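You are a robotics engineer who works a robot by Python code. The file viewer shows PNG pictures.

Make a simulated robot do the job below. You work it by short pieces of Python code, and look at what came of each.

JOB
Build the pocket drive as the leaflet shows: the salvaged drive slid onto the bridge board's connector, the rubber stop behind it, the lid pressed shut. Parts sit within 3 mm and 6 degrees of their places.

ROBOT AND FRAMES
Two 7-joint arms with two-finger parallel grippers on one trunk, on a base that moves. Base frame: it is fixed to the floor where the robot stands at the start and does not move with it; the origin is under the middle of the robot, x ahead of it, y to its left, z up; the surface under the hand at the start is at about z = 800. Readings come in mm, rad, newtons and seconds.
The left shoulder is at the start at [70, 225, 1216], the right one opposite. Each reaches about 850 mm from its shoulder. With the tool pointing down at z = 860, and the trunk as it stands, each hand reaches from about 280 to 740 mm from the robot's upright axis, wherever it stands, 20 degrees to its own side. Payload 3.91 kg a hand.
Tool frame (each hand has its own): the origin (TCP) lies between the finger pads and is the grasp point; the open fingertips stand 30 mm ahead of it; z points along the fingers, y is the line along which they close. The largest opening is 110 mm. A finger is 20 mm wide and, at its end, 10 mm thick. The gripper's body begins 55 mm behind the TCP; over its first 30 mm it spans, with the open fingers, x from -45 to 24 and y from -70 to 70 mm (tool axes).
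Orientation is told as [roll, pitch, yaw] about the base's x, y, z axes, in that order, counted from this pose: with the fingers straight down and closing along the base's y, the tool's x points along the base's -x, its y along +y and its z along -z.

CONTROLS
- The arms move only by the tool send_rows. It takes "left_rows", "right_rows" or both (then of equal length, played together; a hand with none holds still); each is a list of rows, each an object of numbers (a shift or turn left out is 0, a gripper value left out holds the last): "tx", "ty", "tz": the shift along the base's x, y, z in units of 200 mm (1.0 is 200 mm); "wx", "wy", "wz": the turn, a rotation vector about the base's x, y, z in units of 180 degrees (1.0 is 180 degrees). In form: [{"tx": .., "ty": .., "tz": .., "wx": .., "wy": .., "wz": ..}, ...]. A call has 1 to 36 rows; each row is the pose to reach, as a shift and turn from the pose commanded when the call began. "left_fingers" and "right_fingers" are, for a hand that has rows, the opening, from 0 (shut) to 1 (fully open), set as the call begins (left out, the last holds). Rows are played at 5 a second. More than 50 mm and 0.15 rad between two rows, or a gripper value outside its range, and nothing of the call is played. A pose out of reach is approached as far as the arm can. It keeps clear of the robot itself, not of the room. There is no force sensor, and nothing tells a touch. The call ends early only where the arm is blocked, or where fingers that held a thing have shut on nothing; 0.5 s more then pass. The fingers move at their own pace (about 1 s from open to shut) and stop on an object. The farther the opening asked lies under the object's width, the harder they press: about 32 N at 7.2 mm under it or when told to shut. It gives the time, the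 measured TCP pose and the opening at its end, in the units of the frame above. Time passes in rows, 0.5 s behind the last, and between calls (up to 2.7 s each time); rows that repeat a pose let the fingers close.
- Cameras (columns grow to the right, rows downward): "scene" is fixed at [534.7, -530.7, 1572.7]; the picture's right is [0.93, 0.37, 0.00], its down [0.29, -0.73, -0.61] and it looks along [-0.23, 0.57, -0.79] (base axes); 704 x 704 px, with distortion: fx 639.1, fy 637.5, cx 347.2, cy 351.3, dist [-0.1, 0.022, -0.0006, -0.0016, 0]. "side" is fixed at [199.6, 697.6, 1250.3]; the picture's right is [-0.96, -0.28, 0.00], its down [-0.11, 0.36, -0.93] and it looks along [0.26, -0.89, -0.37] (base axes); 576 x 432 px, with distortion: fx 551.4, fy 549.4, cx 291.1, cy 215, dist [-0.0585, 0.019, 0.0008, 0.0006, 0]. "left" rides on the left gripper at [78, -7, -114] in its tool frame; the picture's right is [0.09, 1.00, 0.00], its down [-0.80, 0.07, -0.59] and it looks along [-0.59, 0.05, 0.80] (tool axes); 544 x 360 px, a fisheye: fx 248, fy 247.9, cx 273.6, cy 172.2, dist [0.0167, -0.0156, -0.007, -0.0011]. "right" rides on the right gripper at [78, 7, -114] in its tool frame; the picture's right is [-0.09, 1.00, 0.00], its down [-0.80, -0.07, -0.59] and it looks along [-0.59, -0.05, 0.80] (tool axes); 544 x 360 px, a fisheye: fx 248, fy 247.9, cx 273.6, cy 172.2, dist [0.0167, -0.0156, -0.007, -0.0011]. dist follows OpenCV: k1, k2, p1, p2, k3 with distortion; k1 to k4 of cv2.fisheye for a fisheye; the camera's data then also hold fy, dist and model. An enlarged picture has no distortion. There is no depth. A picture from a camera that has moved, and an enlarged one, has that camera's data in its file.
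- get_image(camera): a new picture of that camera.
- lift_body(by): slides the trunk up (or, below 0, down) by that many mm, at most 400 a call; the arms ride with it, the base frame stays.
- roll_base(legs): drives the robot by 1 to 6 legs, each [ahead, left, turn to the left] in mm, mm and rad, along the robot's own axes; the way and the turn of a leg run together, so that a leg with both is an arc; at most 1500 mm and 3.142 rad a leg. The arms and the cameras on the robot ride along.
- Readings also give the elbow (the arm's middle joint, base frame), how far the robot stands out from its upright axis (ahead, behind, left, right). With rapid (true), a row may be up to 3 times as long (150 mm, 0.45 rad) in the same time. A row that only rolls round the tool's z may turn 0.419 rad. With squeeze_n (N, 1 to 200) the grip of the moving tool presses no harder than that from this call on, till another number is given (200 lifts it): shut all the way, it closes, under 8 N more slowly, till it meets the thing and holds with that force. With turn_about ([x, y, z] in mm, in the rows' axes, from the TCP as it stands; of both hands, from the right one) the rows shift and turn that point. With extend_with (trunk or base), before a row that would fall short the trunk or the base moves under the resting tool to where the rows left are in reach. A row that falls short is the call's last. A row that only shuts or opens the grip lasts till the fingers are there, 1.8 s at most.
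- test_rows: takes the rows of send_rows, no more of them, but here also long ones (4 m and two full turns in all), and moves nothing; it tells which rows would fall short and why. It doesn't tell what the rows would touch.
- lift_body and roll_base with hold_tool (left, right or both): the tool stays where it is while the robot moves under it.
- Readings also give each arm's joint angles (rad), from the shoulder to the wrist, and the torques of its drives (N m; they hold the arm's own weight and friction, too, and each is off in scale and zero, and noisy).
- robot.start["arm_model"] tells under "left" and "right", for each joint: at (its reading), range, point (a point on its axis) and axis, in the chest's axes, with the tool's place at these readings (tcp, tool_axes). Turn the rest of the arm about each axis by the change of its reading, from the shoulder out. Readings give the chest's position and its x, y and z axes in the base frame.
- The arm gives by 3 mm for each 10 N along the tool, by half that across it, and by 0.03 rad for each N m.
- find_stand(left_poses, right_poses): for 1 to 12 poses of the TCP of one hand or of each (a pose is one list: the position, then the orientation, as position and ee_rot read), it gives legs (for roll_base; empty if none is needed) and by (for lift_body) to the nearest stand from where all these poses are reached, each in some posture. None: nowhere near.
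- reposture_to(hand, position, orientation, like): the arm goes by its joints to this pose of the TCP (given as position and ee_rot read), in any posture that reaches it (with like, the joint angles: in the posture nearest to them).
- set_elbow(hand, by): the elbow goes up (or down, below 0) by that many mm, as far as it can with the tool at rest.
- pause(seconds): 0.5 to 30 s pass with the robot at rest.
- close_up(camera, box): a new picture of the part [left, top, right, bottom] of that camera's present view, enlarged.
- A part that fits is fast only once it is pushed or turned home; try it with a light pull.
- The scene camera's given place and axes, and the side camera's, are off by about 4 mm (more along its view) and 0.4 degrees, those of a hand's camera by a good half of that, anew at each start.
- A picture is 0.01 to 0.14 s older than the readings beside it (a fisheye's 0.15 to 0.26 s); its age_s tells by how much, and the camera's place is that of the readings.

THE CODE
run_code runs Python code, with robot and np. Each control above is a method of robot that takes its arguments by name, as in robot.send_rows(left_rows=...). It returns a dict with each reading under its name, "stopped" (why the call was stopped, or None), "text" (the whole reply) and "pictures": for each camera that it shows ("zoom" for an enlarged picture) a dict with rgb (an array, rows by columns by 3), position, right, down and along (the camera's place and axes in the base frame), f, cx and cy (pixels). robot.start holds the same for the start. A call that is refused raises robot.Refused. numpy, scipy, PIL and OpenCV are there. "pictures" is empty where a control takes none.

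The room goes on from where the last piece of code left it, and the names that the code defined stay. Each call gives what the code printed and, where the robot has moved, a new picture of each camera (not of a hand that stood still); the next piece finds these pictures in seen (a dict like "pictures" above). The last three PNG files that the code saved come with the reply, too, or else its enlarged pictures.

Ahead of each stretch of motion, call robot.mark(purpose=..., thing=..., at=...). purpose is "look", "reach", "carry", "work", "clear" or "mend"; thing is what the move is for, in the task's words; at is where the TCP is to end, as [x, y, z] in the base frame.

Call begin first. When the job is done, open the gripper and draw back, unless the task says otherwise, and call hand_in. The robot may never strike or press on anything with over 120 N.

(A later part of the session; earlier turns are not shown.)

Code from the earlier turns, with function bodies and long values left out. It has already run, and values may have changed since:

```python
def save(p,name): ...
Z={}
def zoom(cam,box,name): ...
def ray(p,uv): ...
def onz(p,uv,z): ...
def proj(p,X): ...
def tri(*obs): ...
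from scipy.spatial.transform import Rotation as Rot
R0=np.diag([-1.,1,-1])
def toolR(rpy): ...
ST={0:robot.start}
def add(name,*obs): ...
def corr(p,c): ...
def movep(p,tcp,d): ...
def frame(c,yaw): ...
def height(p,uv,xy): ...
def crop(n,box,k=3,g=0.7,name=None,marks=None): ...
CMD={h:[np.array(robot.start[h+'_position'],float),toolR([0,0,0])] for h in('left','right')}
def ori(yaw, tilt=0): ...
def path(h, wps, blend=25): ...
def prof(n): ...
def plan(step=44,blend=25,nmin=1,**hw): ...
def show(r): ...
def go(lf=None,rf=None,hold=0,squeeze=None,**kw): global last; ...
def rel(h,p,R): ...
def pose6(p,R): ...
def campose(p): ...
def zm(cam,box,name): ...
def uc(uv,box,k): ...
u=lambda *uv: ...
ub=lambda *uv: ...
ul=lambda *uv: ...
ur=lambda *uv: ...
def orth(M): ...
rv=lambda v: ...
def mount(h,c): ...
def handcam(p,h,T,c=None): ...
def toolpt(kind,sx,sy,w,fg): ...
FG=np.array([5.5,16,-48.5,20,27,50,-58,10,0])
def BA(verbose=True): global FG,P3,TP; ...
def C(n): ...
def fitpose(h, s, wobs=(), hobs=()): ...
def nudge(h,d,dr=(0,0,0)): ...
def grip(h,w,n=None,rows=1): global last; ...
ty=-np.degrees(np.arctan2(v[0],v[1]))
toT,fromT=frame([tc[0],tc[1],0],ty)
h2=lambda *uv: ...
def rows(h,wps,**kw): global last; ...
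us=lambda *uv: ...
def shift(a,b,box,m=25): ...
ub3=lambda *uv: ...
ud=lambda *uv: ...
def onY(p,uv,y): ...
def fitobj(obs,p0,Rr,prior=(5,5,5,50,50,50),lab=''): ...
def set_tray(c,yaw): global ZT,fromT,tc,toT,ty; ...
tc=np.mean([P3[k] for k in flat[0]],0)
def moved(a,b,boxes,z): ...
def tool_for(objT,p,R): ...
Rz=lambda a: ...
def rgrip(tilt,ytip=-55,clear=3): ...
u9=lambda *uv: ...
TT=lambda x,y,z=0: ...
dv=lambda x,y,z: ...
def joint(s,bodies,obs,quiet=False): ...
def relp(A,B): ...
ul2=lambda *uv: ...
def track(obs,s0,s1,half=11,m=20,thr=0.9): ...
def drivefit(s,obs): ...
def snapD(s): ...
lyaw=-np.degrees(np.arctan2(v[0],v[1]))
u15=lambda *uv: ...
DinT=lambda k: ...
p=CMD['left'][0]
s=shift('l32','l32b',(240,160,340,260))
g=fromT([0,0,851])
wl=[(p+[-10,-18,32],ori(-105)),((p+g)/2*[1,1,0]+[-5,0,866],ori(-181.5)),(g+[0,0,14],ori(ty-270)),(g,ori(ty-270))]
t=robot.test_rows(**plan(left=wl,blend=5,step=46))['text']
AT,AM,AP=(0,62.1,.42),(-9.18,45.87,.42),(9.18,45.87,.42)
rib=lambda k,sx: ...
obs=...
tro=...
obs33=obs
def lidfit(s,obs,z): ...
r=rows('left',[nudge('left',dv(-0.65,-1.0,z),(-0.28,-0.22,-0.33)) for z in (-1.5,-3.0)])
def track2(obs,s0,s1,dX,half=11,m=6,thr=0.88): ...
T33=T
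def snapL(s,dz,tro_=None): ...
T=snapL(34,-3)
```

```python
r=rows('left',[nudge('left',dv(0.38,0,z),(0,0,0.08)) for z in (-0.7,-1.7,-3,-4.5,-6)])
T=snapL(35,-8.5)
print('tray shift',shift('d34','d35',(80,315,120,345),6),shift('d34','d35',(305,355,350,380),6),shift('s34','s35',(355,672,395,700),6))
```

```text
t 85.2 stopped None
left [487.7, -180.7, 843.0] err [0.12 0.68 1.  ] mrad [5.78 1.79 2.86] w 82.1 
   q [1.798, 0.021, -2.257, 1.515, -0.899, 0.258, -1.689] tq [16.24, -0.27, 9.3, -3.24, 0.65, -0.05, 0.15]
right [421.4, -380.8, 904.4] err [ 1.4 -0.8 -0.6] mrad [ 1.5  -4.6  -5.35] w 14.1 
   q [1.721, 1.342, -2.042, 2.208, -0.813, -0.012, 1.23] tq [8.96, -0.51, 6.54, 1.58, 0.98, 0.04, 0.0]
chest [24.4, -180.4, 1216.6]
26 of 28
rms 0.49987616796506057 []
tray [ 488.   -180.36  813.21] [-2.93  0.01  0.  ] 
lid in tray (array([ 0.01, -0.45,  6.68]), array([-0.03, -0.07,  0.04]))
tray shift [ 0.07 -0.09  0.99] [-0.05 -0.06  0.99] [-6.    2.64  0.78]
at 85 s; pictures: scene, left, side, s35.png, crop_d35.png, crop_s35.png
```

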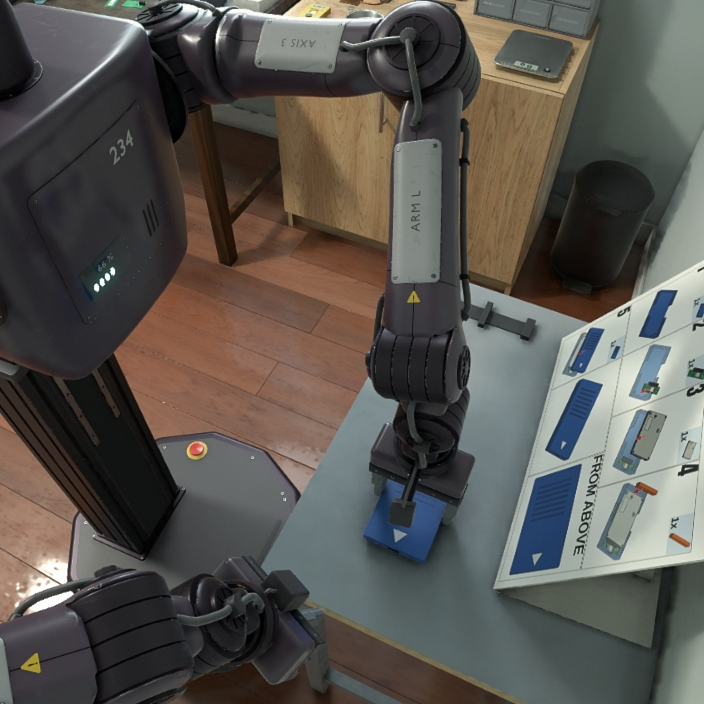

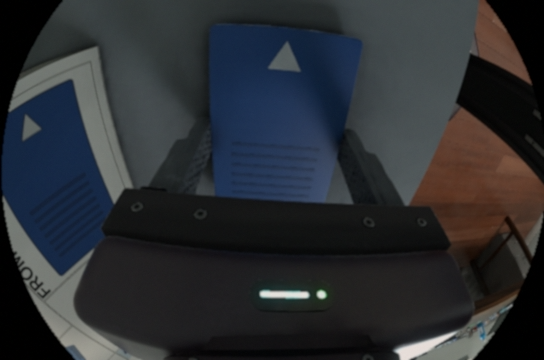

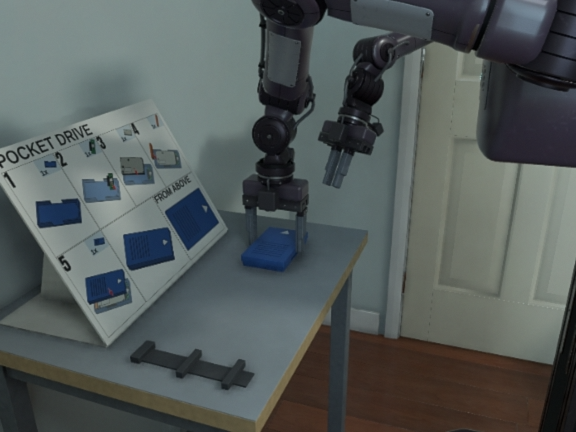

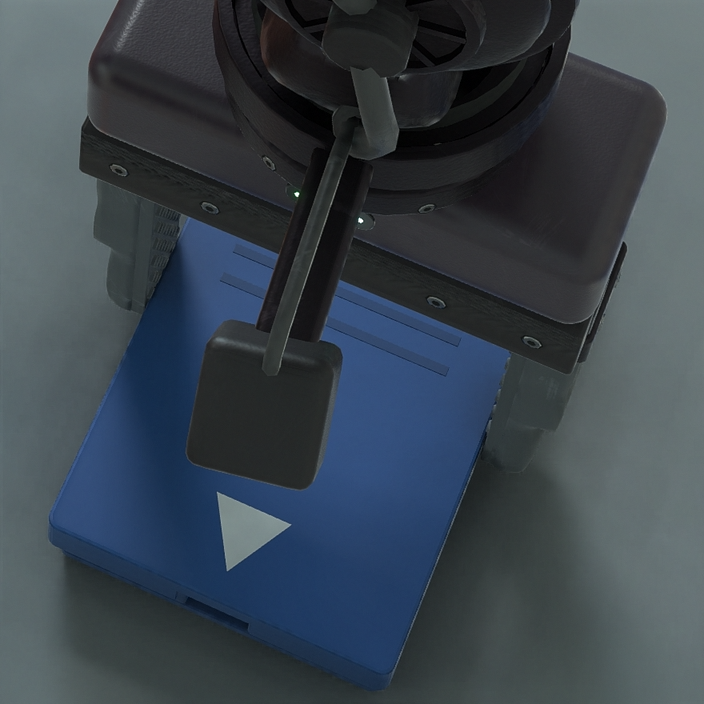

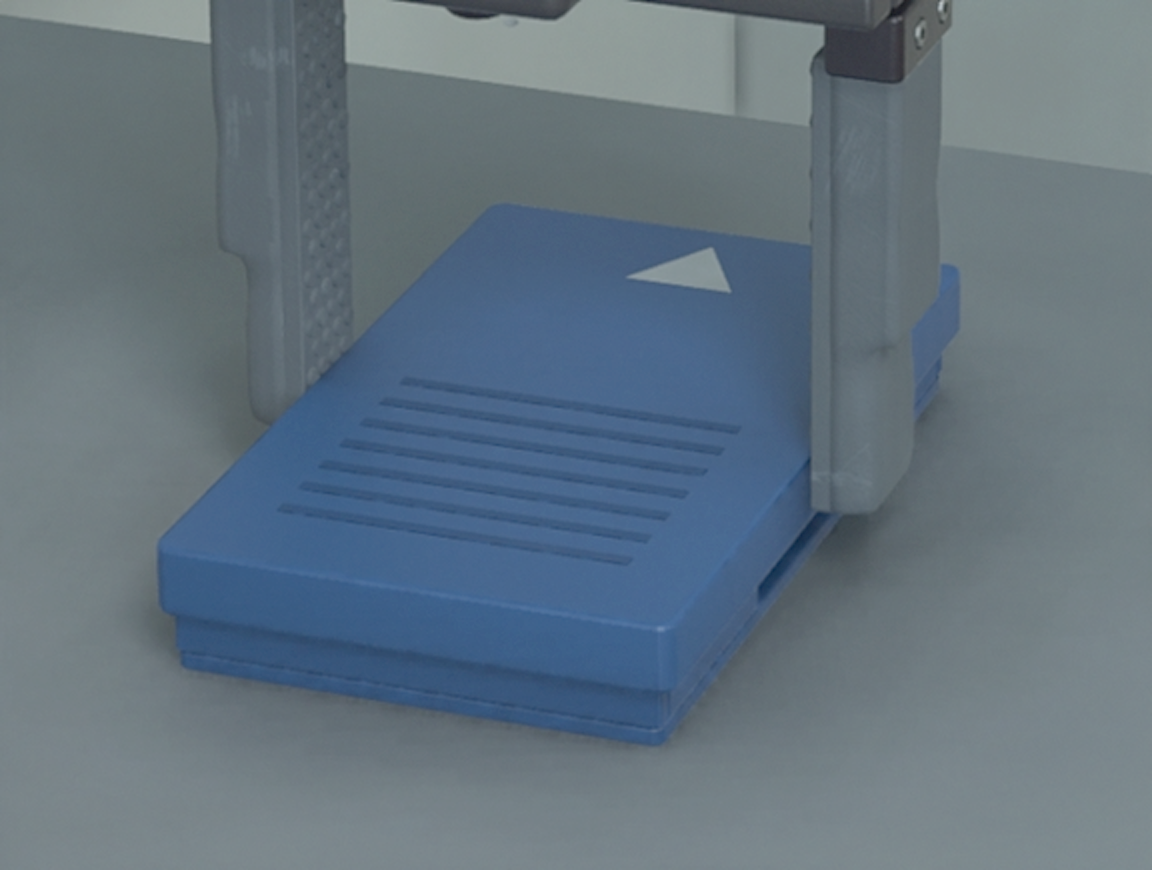

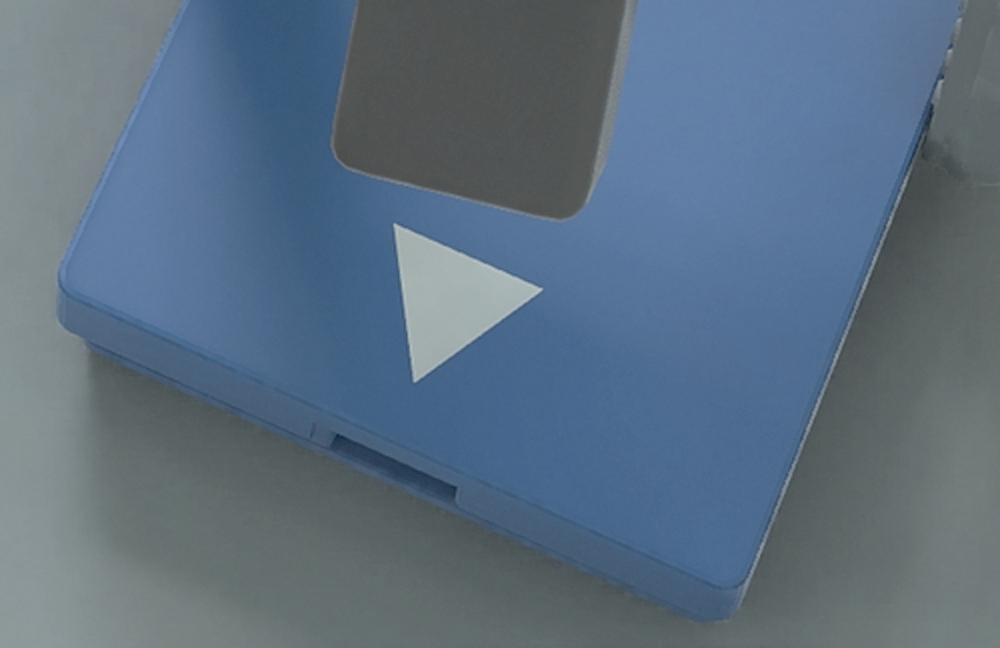

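```python
P35=[CMD['left'][0].copy(),CMD['left'][1].copy()]
robot.mark(purpose='work',thing='lid',at=list(map(float,P35[0]+[0,0,-4.7])))
r=rows('left',[(P35[0]+dv(0,0.35,-z),P35[1]) for z in (1,2.5,4,6,8,10,12,14,14)],left_fingers=0,squeeze_n=30)
T=snapL(36,-12.5)
print('in hand',shift('l33','l36',(240,160,340,260)),'tray shift',shift('d34','d36',(80,322,120,345),6),shift('d34','d36',(305,360,350,380),6))
```

```text
t 87.0 stopped None
left [488.5, -181.4, 837.0] err [ 0.9  -0.37  9.  ] mrad [ 5.62 -1.21  2.87] w 81.6 
   q [1.751, 0.037, -2.217, 1.485, -0.944, 0.225, -1.73] tq [9.24, -1.11, 3.77, -2.0, 0.72, -0.23, 0.08]
right [420.7, -381.4, 904.3] err [ 0.7 -1.4 -0.7] mrad [ 5.13 -6.29 -4.35] w 14.1 
   q [1.719, 1.339, -2.042, 2.203, -0.812, -0.01, 1.23] tq [8.97, -1.18, 6.37, 1.57, 1.03, 0.16, -0.09]
chest [21.1, -181.4, 1217.3]
21 of 28
rms 0.5813732381979134 []
tray [ 488.   -180.36  813.21] [-2.93  0.01  0.  ] 
lid in tray (array([-0.05, -0.71,  1.62]), array([-0.06, -0.11, -0.  ]))
in hand [0.02 0.01 1.  ] tray shift [-2.12 -1.11  0.97] [ 1.41 -0.17  0.97]
at 87 s; pictures: scene, left, side, s36.png, crop_d36.png, crop_s36.png
```

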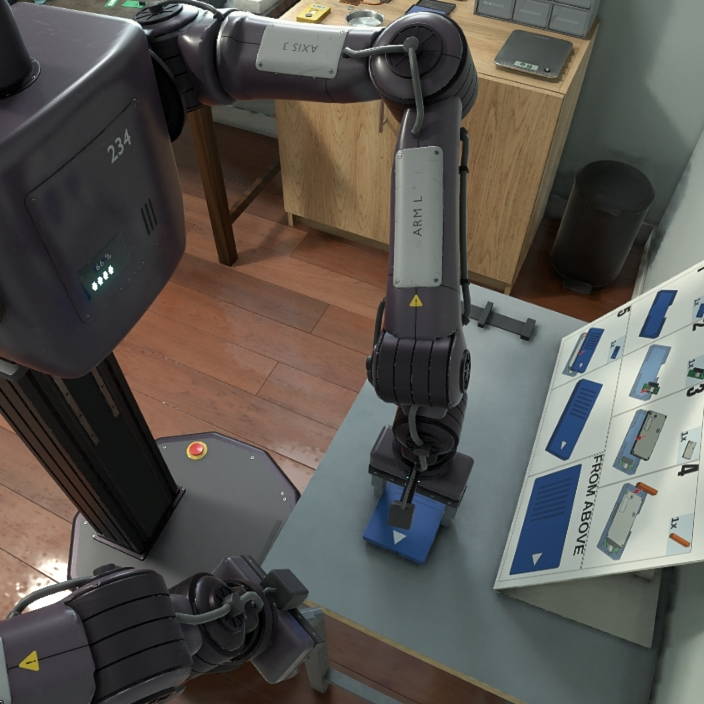

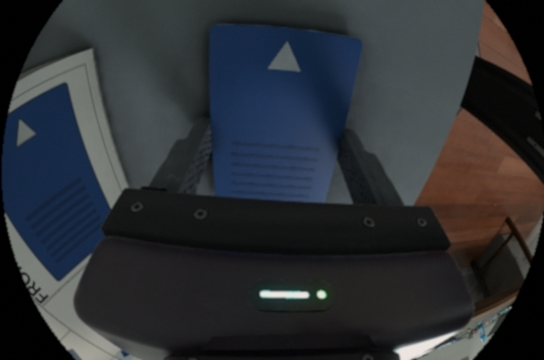

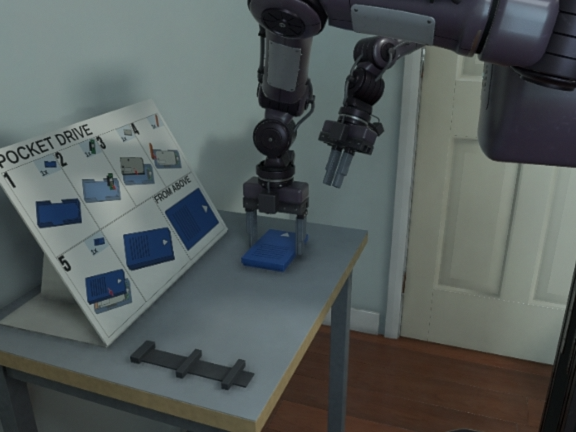

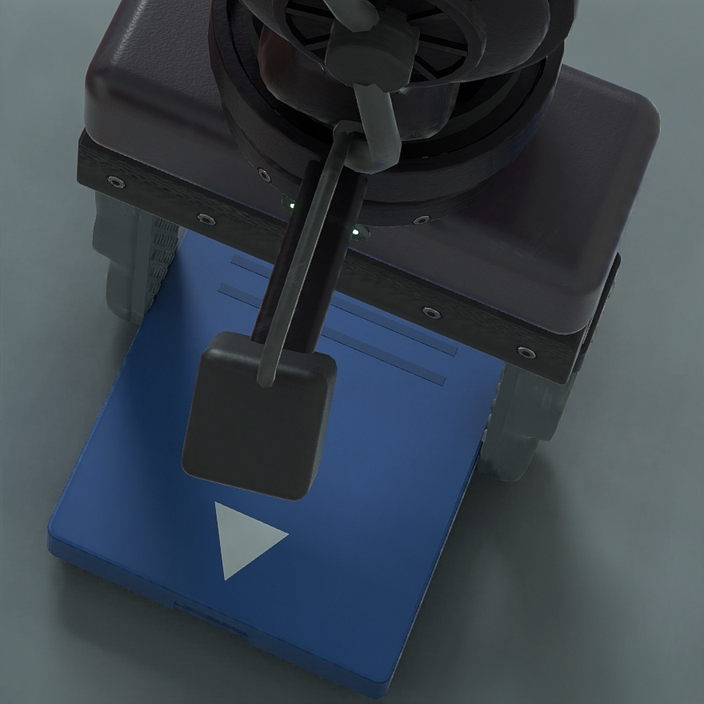

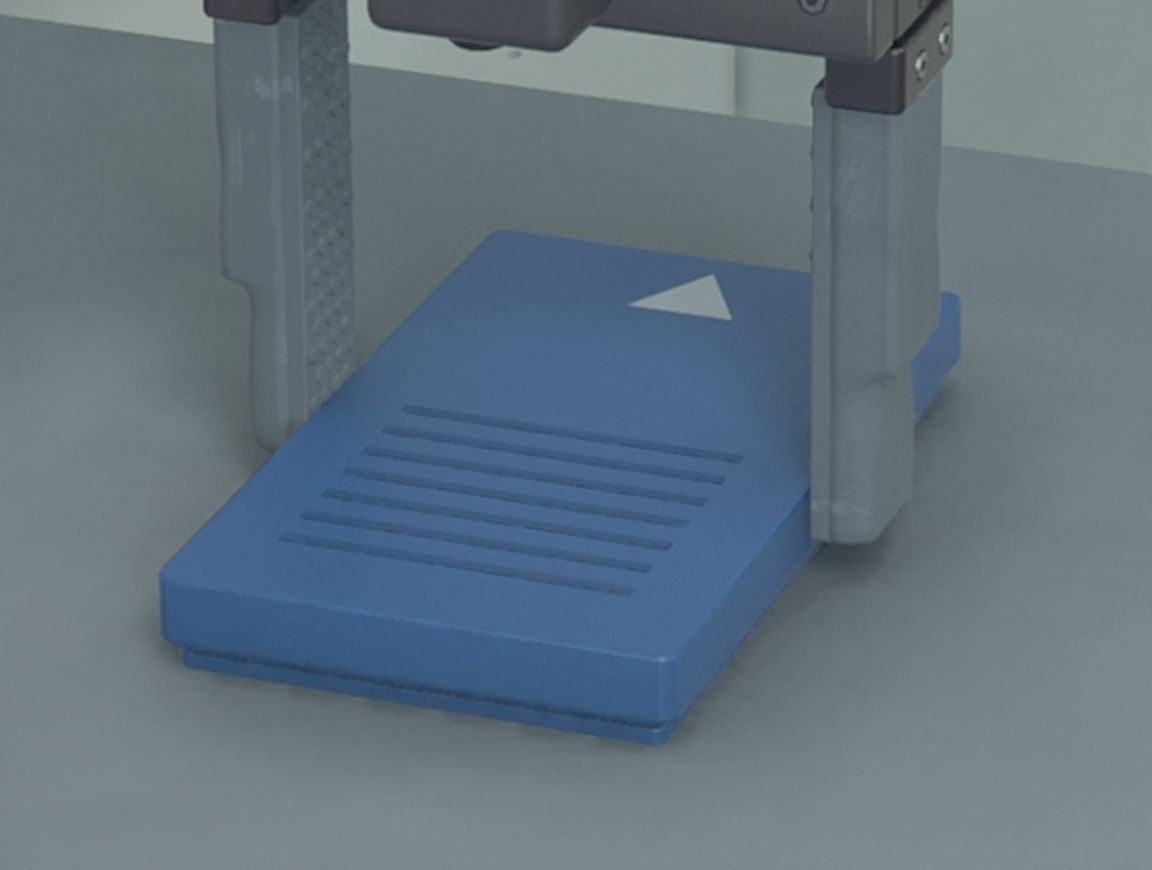

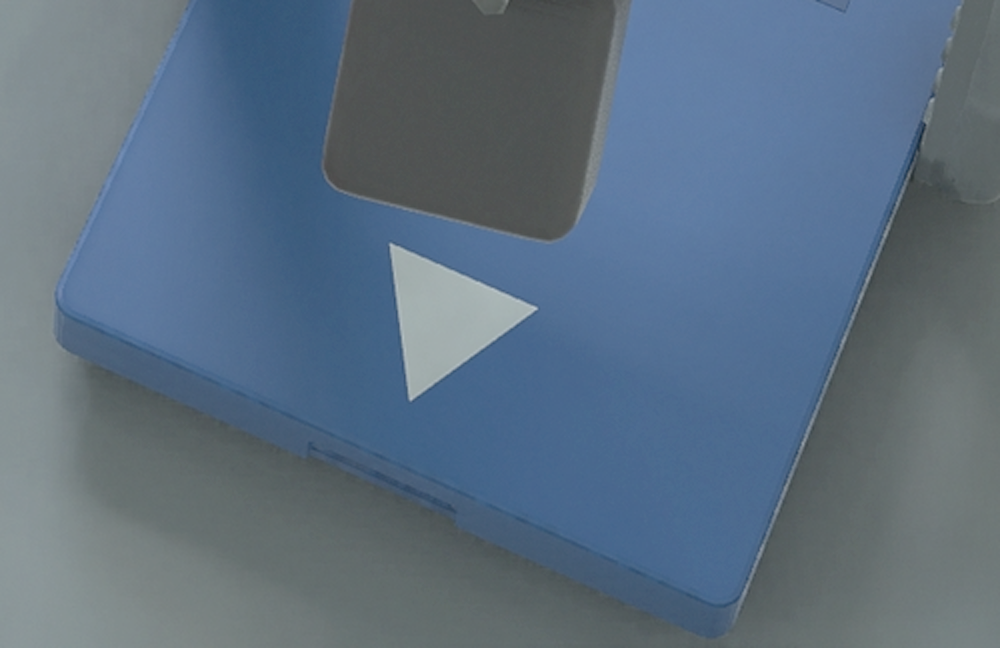

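```python
r=rows('left',[(P35[0]+dv(0,0.1,-z),P35[1]) for z in (10,6,3.5,1.8)])
T=snapL(37,-10)
print('in hand',shift('l33','l37',(240,160,340,260)),'rear corners incl. tray',shift('d36','d37',(75,312,120,342),14),shift('d36','d37',(305,352,350,380),14),'lid',shift('d36','d37',(305,128,375,168),14))
crop('d36',(60,250,380,400),3,0.55,'p36');crop('d37',(60,250,380,400),3,0.55,'p37')
```

```text
t 88.3 stopped None
left [488.1, -181.2, 840.7] err [0.52 0.08 0.5 ] mrad [4.05 6.89 2.85] w 81.6 
   q [1.759, 0.045, -2.21, 1.503, -0.949, 0.225, -1.724] tq [17.4, 0.35, 9.38, -3.18, 0.21, 0.02, 0.1]
right [421.5, -380.9, 903.8] err [ 1.5 -0.9 -1.2] mrad [ 4.74 -7.09 -7.83] w 14.1 
   q [1.723, 1.342, -2.042, 2.21, -0.815, -0.01, 1.232] tq [8.5, -1.11, 6.59, 1.16, 1.04, 0.05, -0.03]
chest [24.1, -180.8, 1216.6]
23 of 28
rms 0.5322860222609292 []
tray [ 488.   -180.36  813.21] [-2.93  0.01  0.  ] 
lid in tray (array([-0.88, -0.51,  3.95]), array([-0.08,  0.16,  0.02]))
in hand [ 0.02 -0.01  1.  ] rear corners incl. tray [4.72 0.1  0.92] [ 1.88 -0.47  0.88] lid [ 2.39 -5.74  0.99]
at 88 s; pictures: scene, side, crop_s37.png, p36.png, p37.png
```

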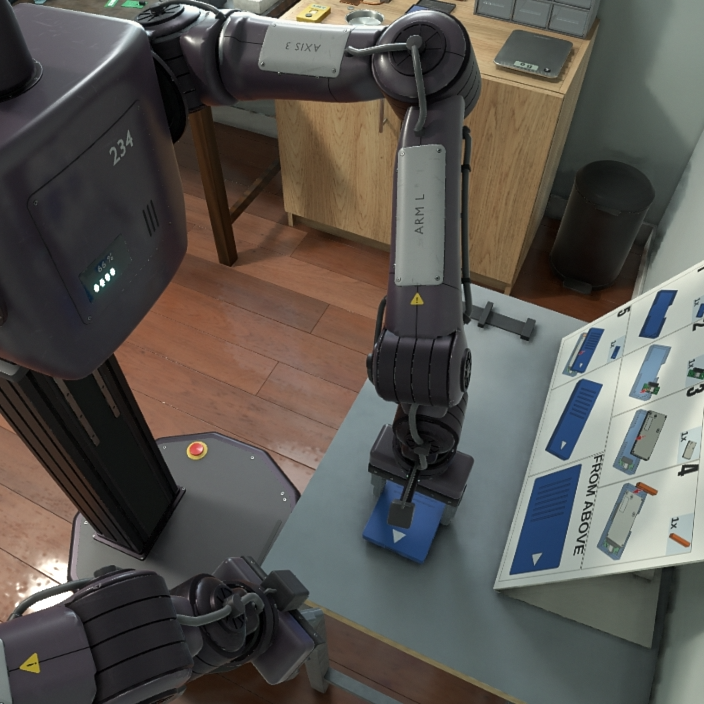

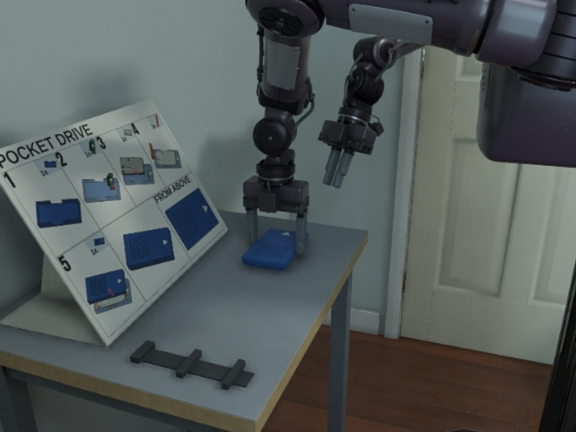

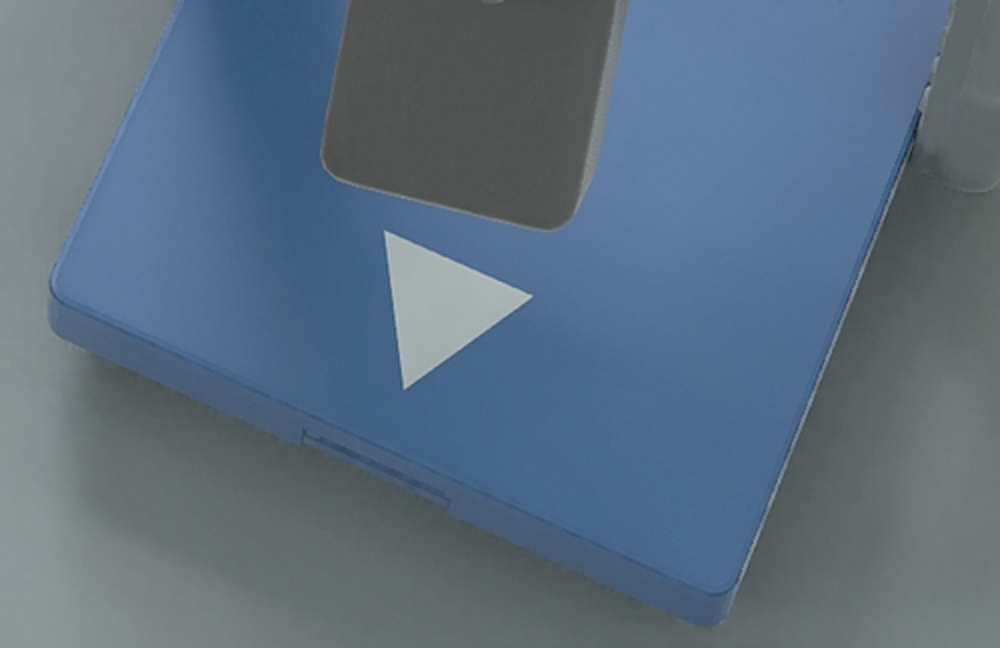

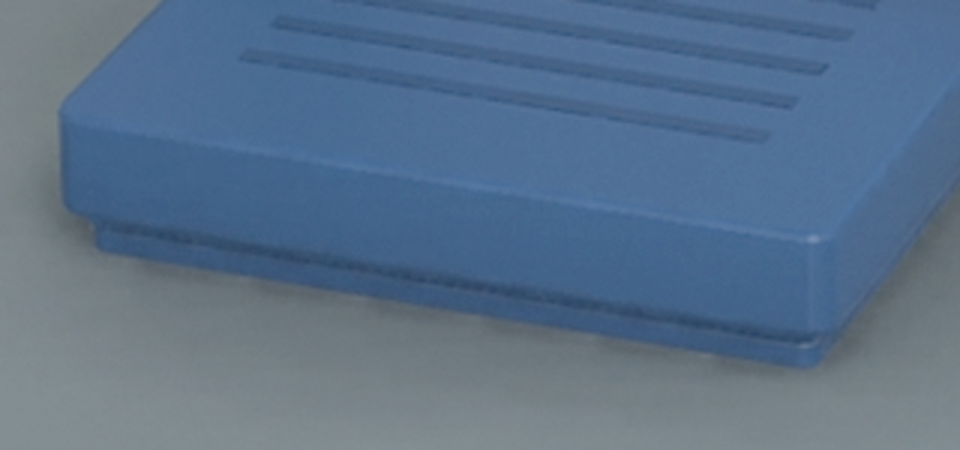

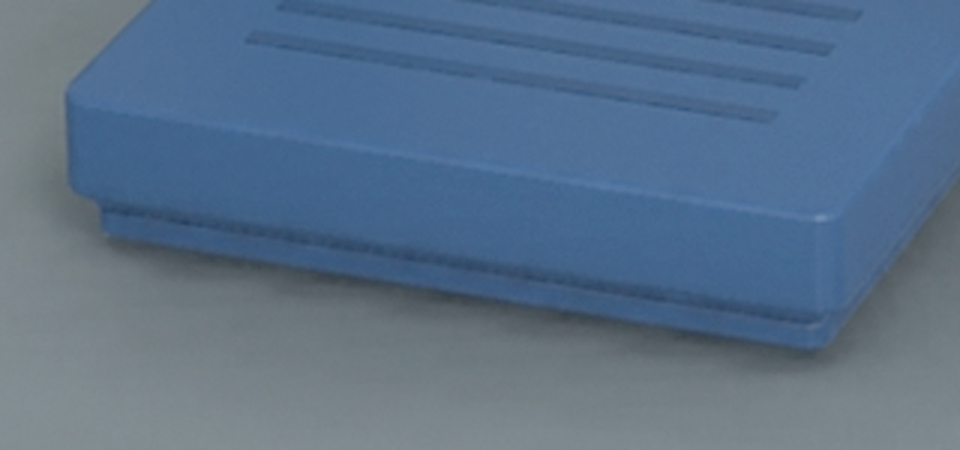

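```python
robot.mark(purpose='carry',thing='pocket drive',at=list(map(float,P35[0]+[0,0,-5])))
rows('left',[(P35[0]+dv(0,0.1,-z),P35[1]) for z in (3.5,5.5)])
end=np.array([470,-30,985.])
robot.mark(purpose='clear',thing='lid',at=list(map(float,end)))
r=robot.send_rows(left_rows=[dict(tx=0.)],right_rows=[dict(tx=0.)],left_fingers=1.0,right_fingers=1.0);show(r)
p=CMD['left'][0]
r=go(left=[(p+[0,0,60],P35[1]),(end,P35[1])],blend=14);ST[38]=r
zm('side',[228,210,324,282],'d38');zm('scene',[355,440,480,565],'s38');zm('right',[250,125,345,205],'r38')
T=lidfit(38,track2([o for o in obs33 if o[0][0]!='l' and o[2]=='lid'],33,38,dv(-1.2,-1.7,-13))+tro,815)
crop('d38',(0,0,576,435),2,0.6);crop('s38',(0,0,704,704),1.3,0.7);crop('r38',(0,0,544,544),2,0.6)
```

```text
t 89.0 stopped None
left [488.4, -181.2, 838.3] err [0.82 0.08 1.8 ] mrad [3.94 4.89 2.85] w 81.6 
   q [1.754, 0.042, -2.213, 1.497, -0.948, 0.223, -1.726] tq [15.99, 0.01, 8.96, -4.23, 0.26, -0.18, 0.13]
right [421.3, -380.8, 903.6] err [ 1.3 -0.8 -1.4] mrad [ 4.74 -7.09 -7.83] w 14.1 
   q [1.721, 1.342, -2.042, 2.208, -0.813, -0.01, 1.23] tq [8.54, -1.41, 6.53, 1.16, 0.98, 0.12, -0.01]
chest [23.5, -179.7, 1217.2]
t 90.6 stopped None
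left [488.1, -182.3, 837.6] err [ 0.52 -1.02  1.1 ] mrad [5.94 4.78 2.86] w 109.8 
   q [1.751, 0.04, -2.215, 1.494, -0.946, 0.223, -1.726] tq [16.59, -0.5, 8.94, -2.51, 0.18, 0.02, 0.16]
right [421.8, -380.7, 903.5] err [ 1.8 -0.7 -1.5] mrad [ 0.81 -1.35 -3.93] w 110.1 
   q [1.721, 1.339, -2.039, 2.206, -0.819, -0.012, 1.236] tq [9.66, -0.79, 6.78, 1.34, 0.96, 0.04, -0.05]
chest [24.6, -179.4, 1217.1]
t 92.8 stopped None
left [469.6, -29.6, 985.6] err [-0.4  0.4  0.6] mrad [4.05 6.89 2.85] w 109.8 
   q [2.183, 0.571, -2.215, 1.955, -1.121, 0.363, -1.894] tq [14.17, -1.36, 9.72, -3.49, 0.17, -0.03, 0.21]
right [421.9, -380.8, 903.4] err [ 1.9 -0.8 -1.6] mrad [ 0.81 -1.35 -3.93] w 110.1 
   q [1.723, 1.34, -2.037, 2.206, -0.822, -0.009, 1.236] tq [9.15, -0.41, 6.77, 1.72, 0.95, 0.03, 0.0]
chest [23.1, -180.8, 1215.7]
13 of 17
rms 0.5615681150091432 []
tray [ 488.   -180.36  813.21] [-2.93  0.01  0.  ] 
lid in tray (array([-0.49, -0.68,  1.86]), array([-0.11, -0.04, -0.07]))
at 93 s; pictures: scene, right, left, side, crop_d38.png, crop_s38.png, crop_r38.png
```

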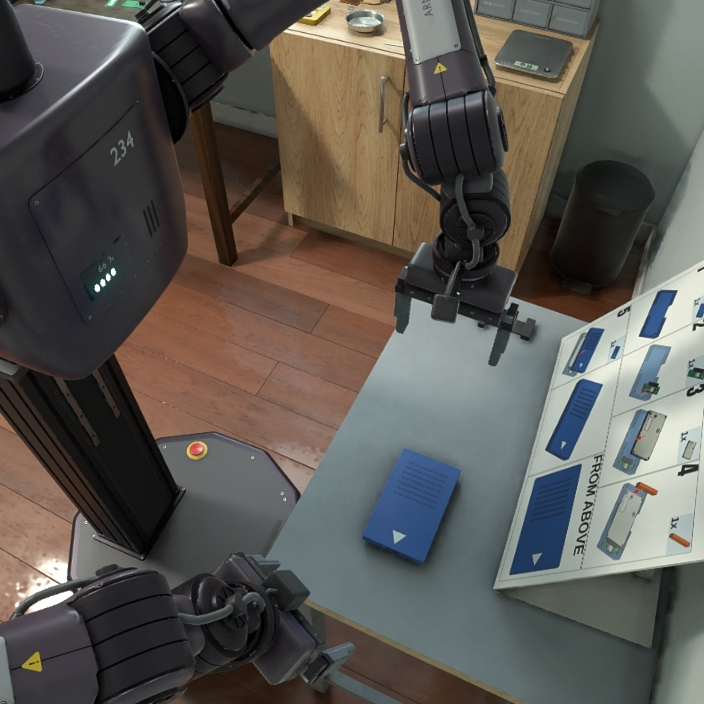

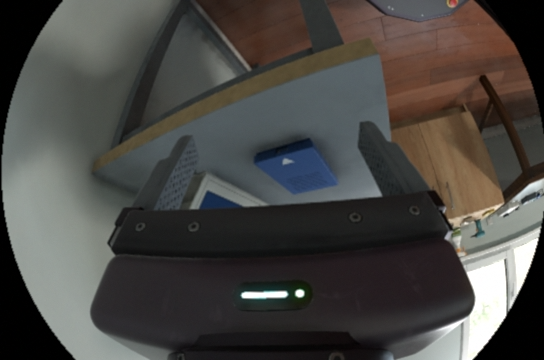

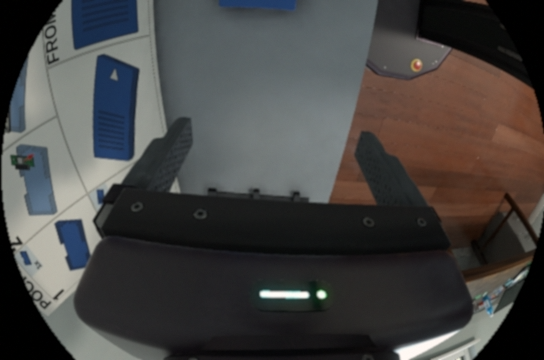

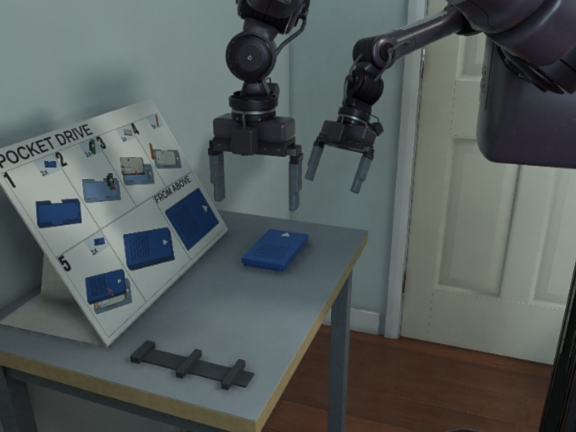

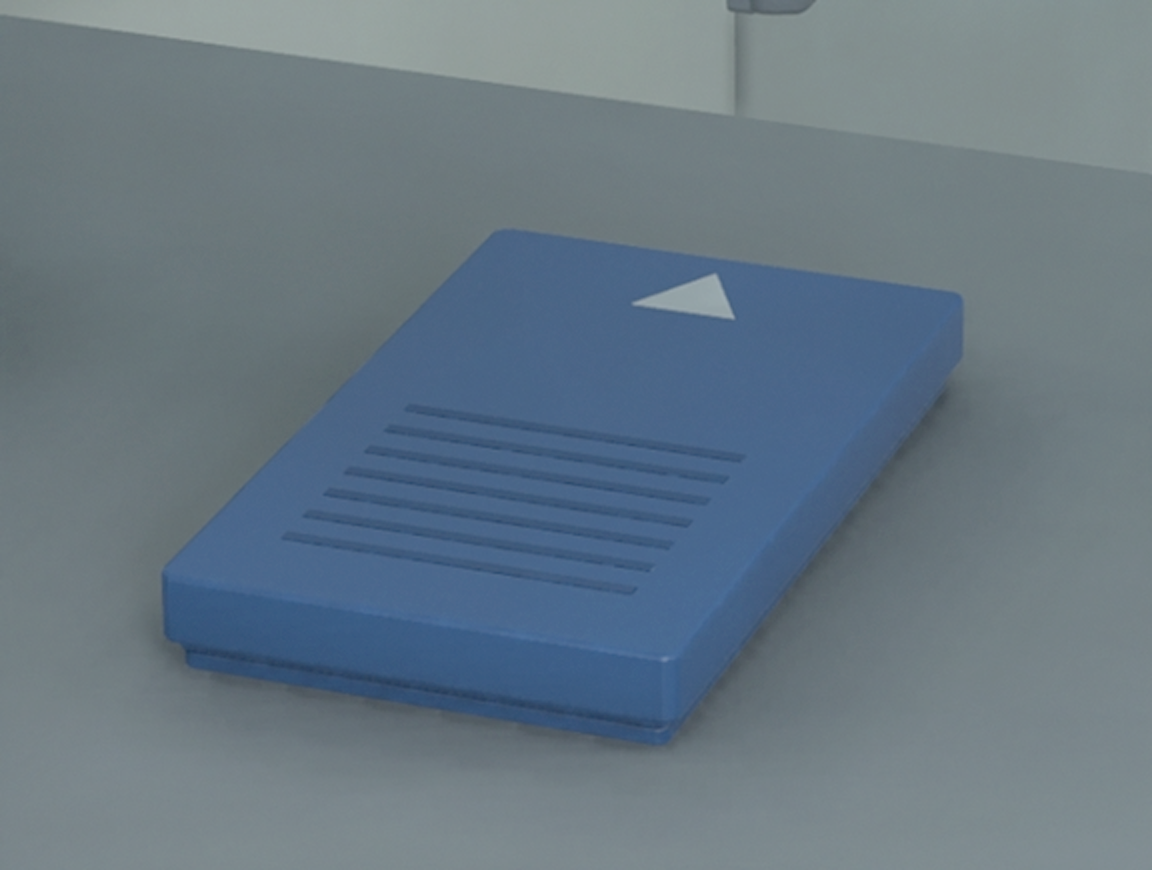

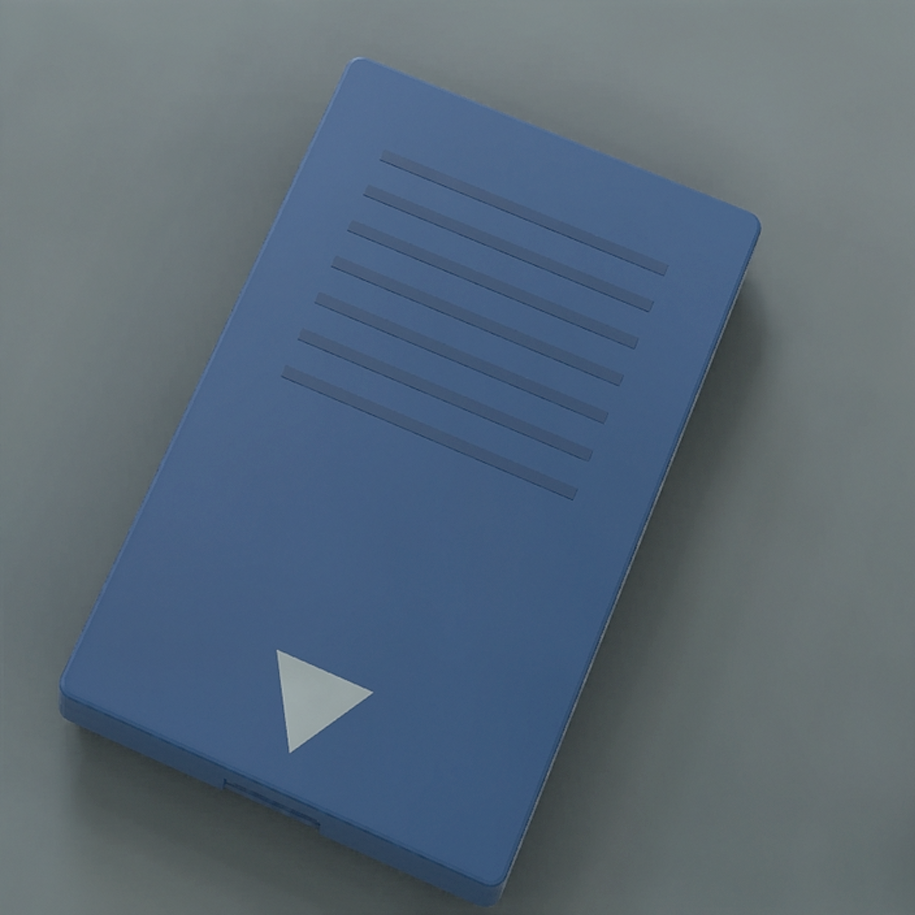

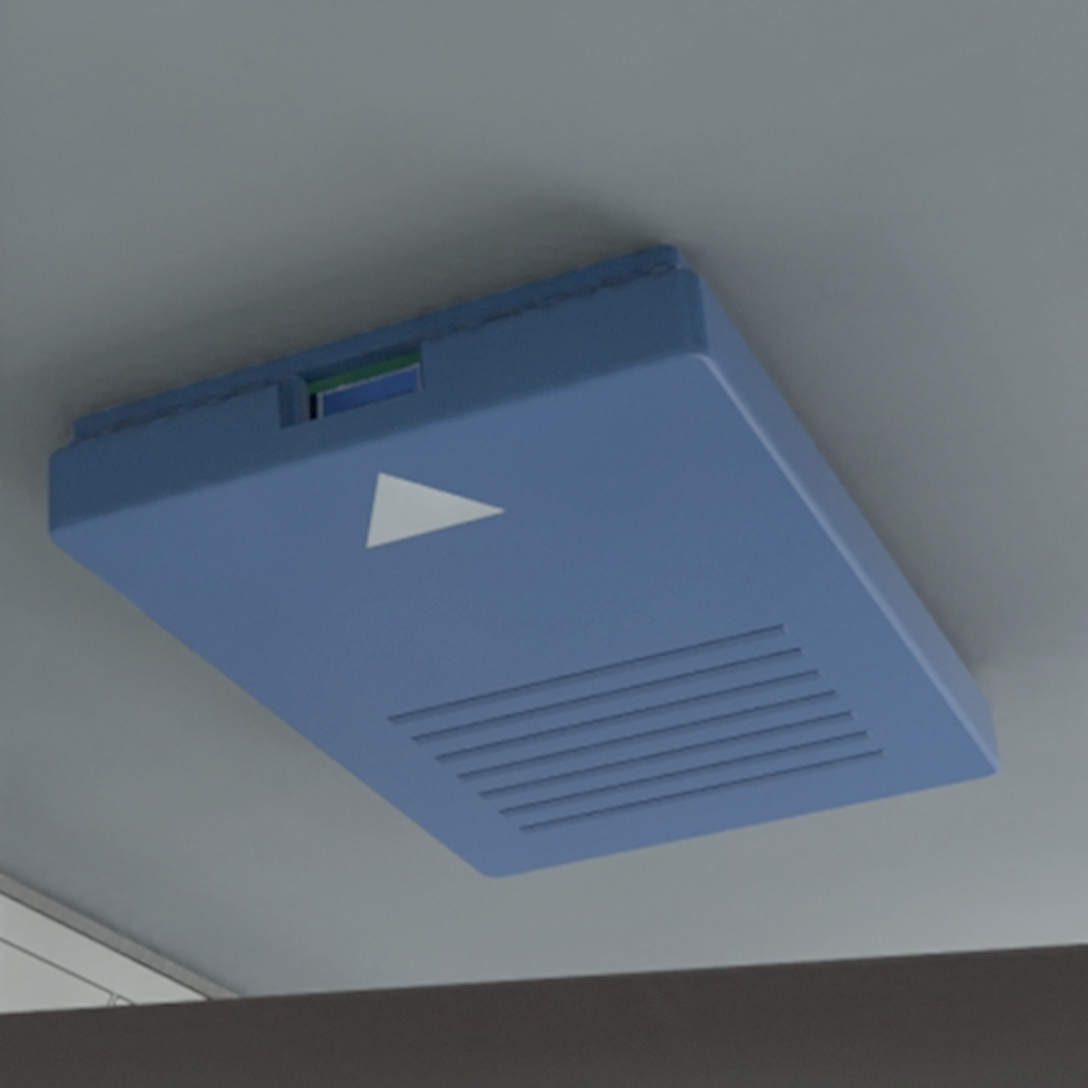

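Request:
hand_in()

```text
Handed in.
```

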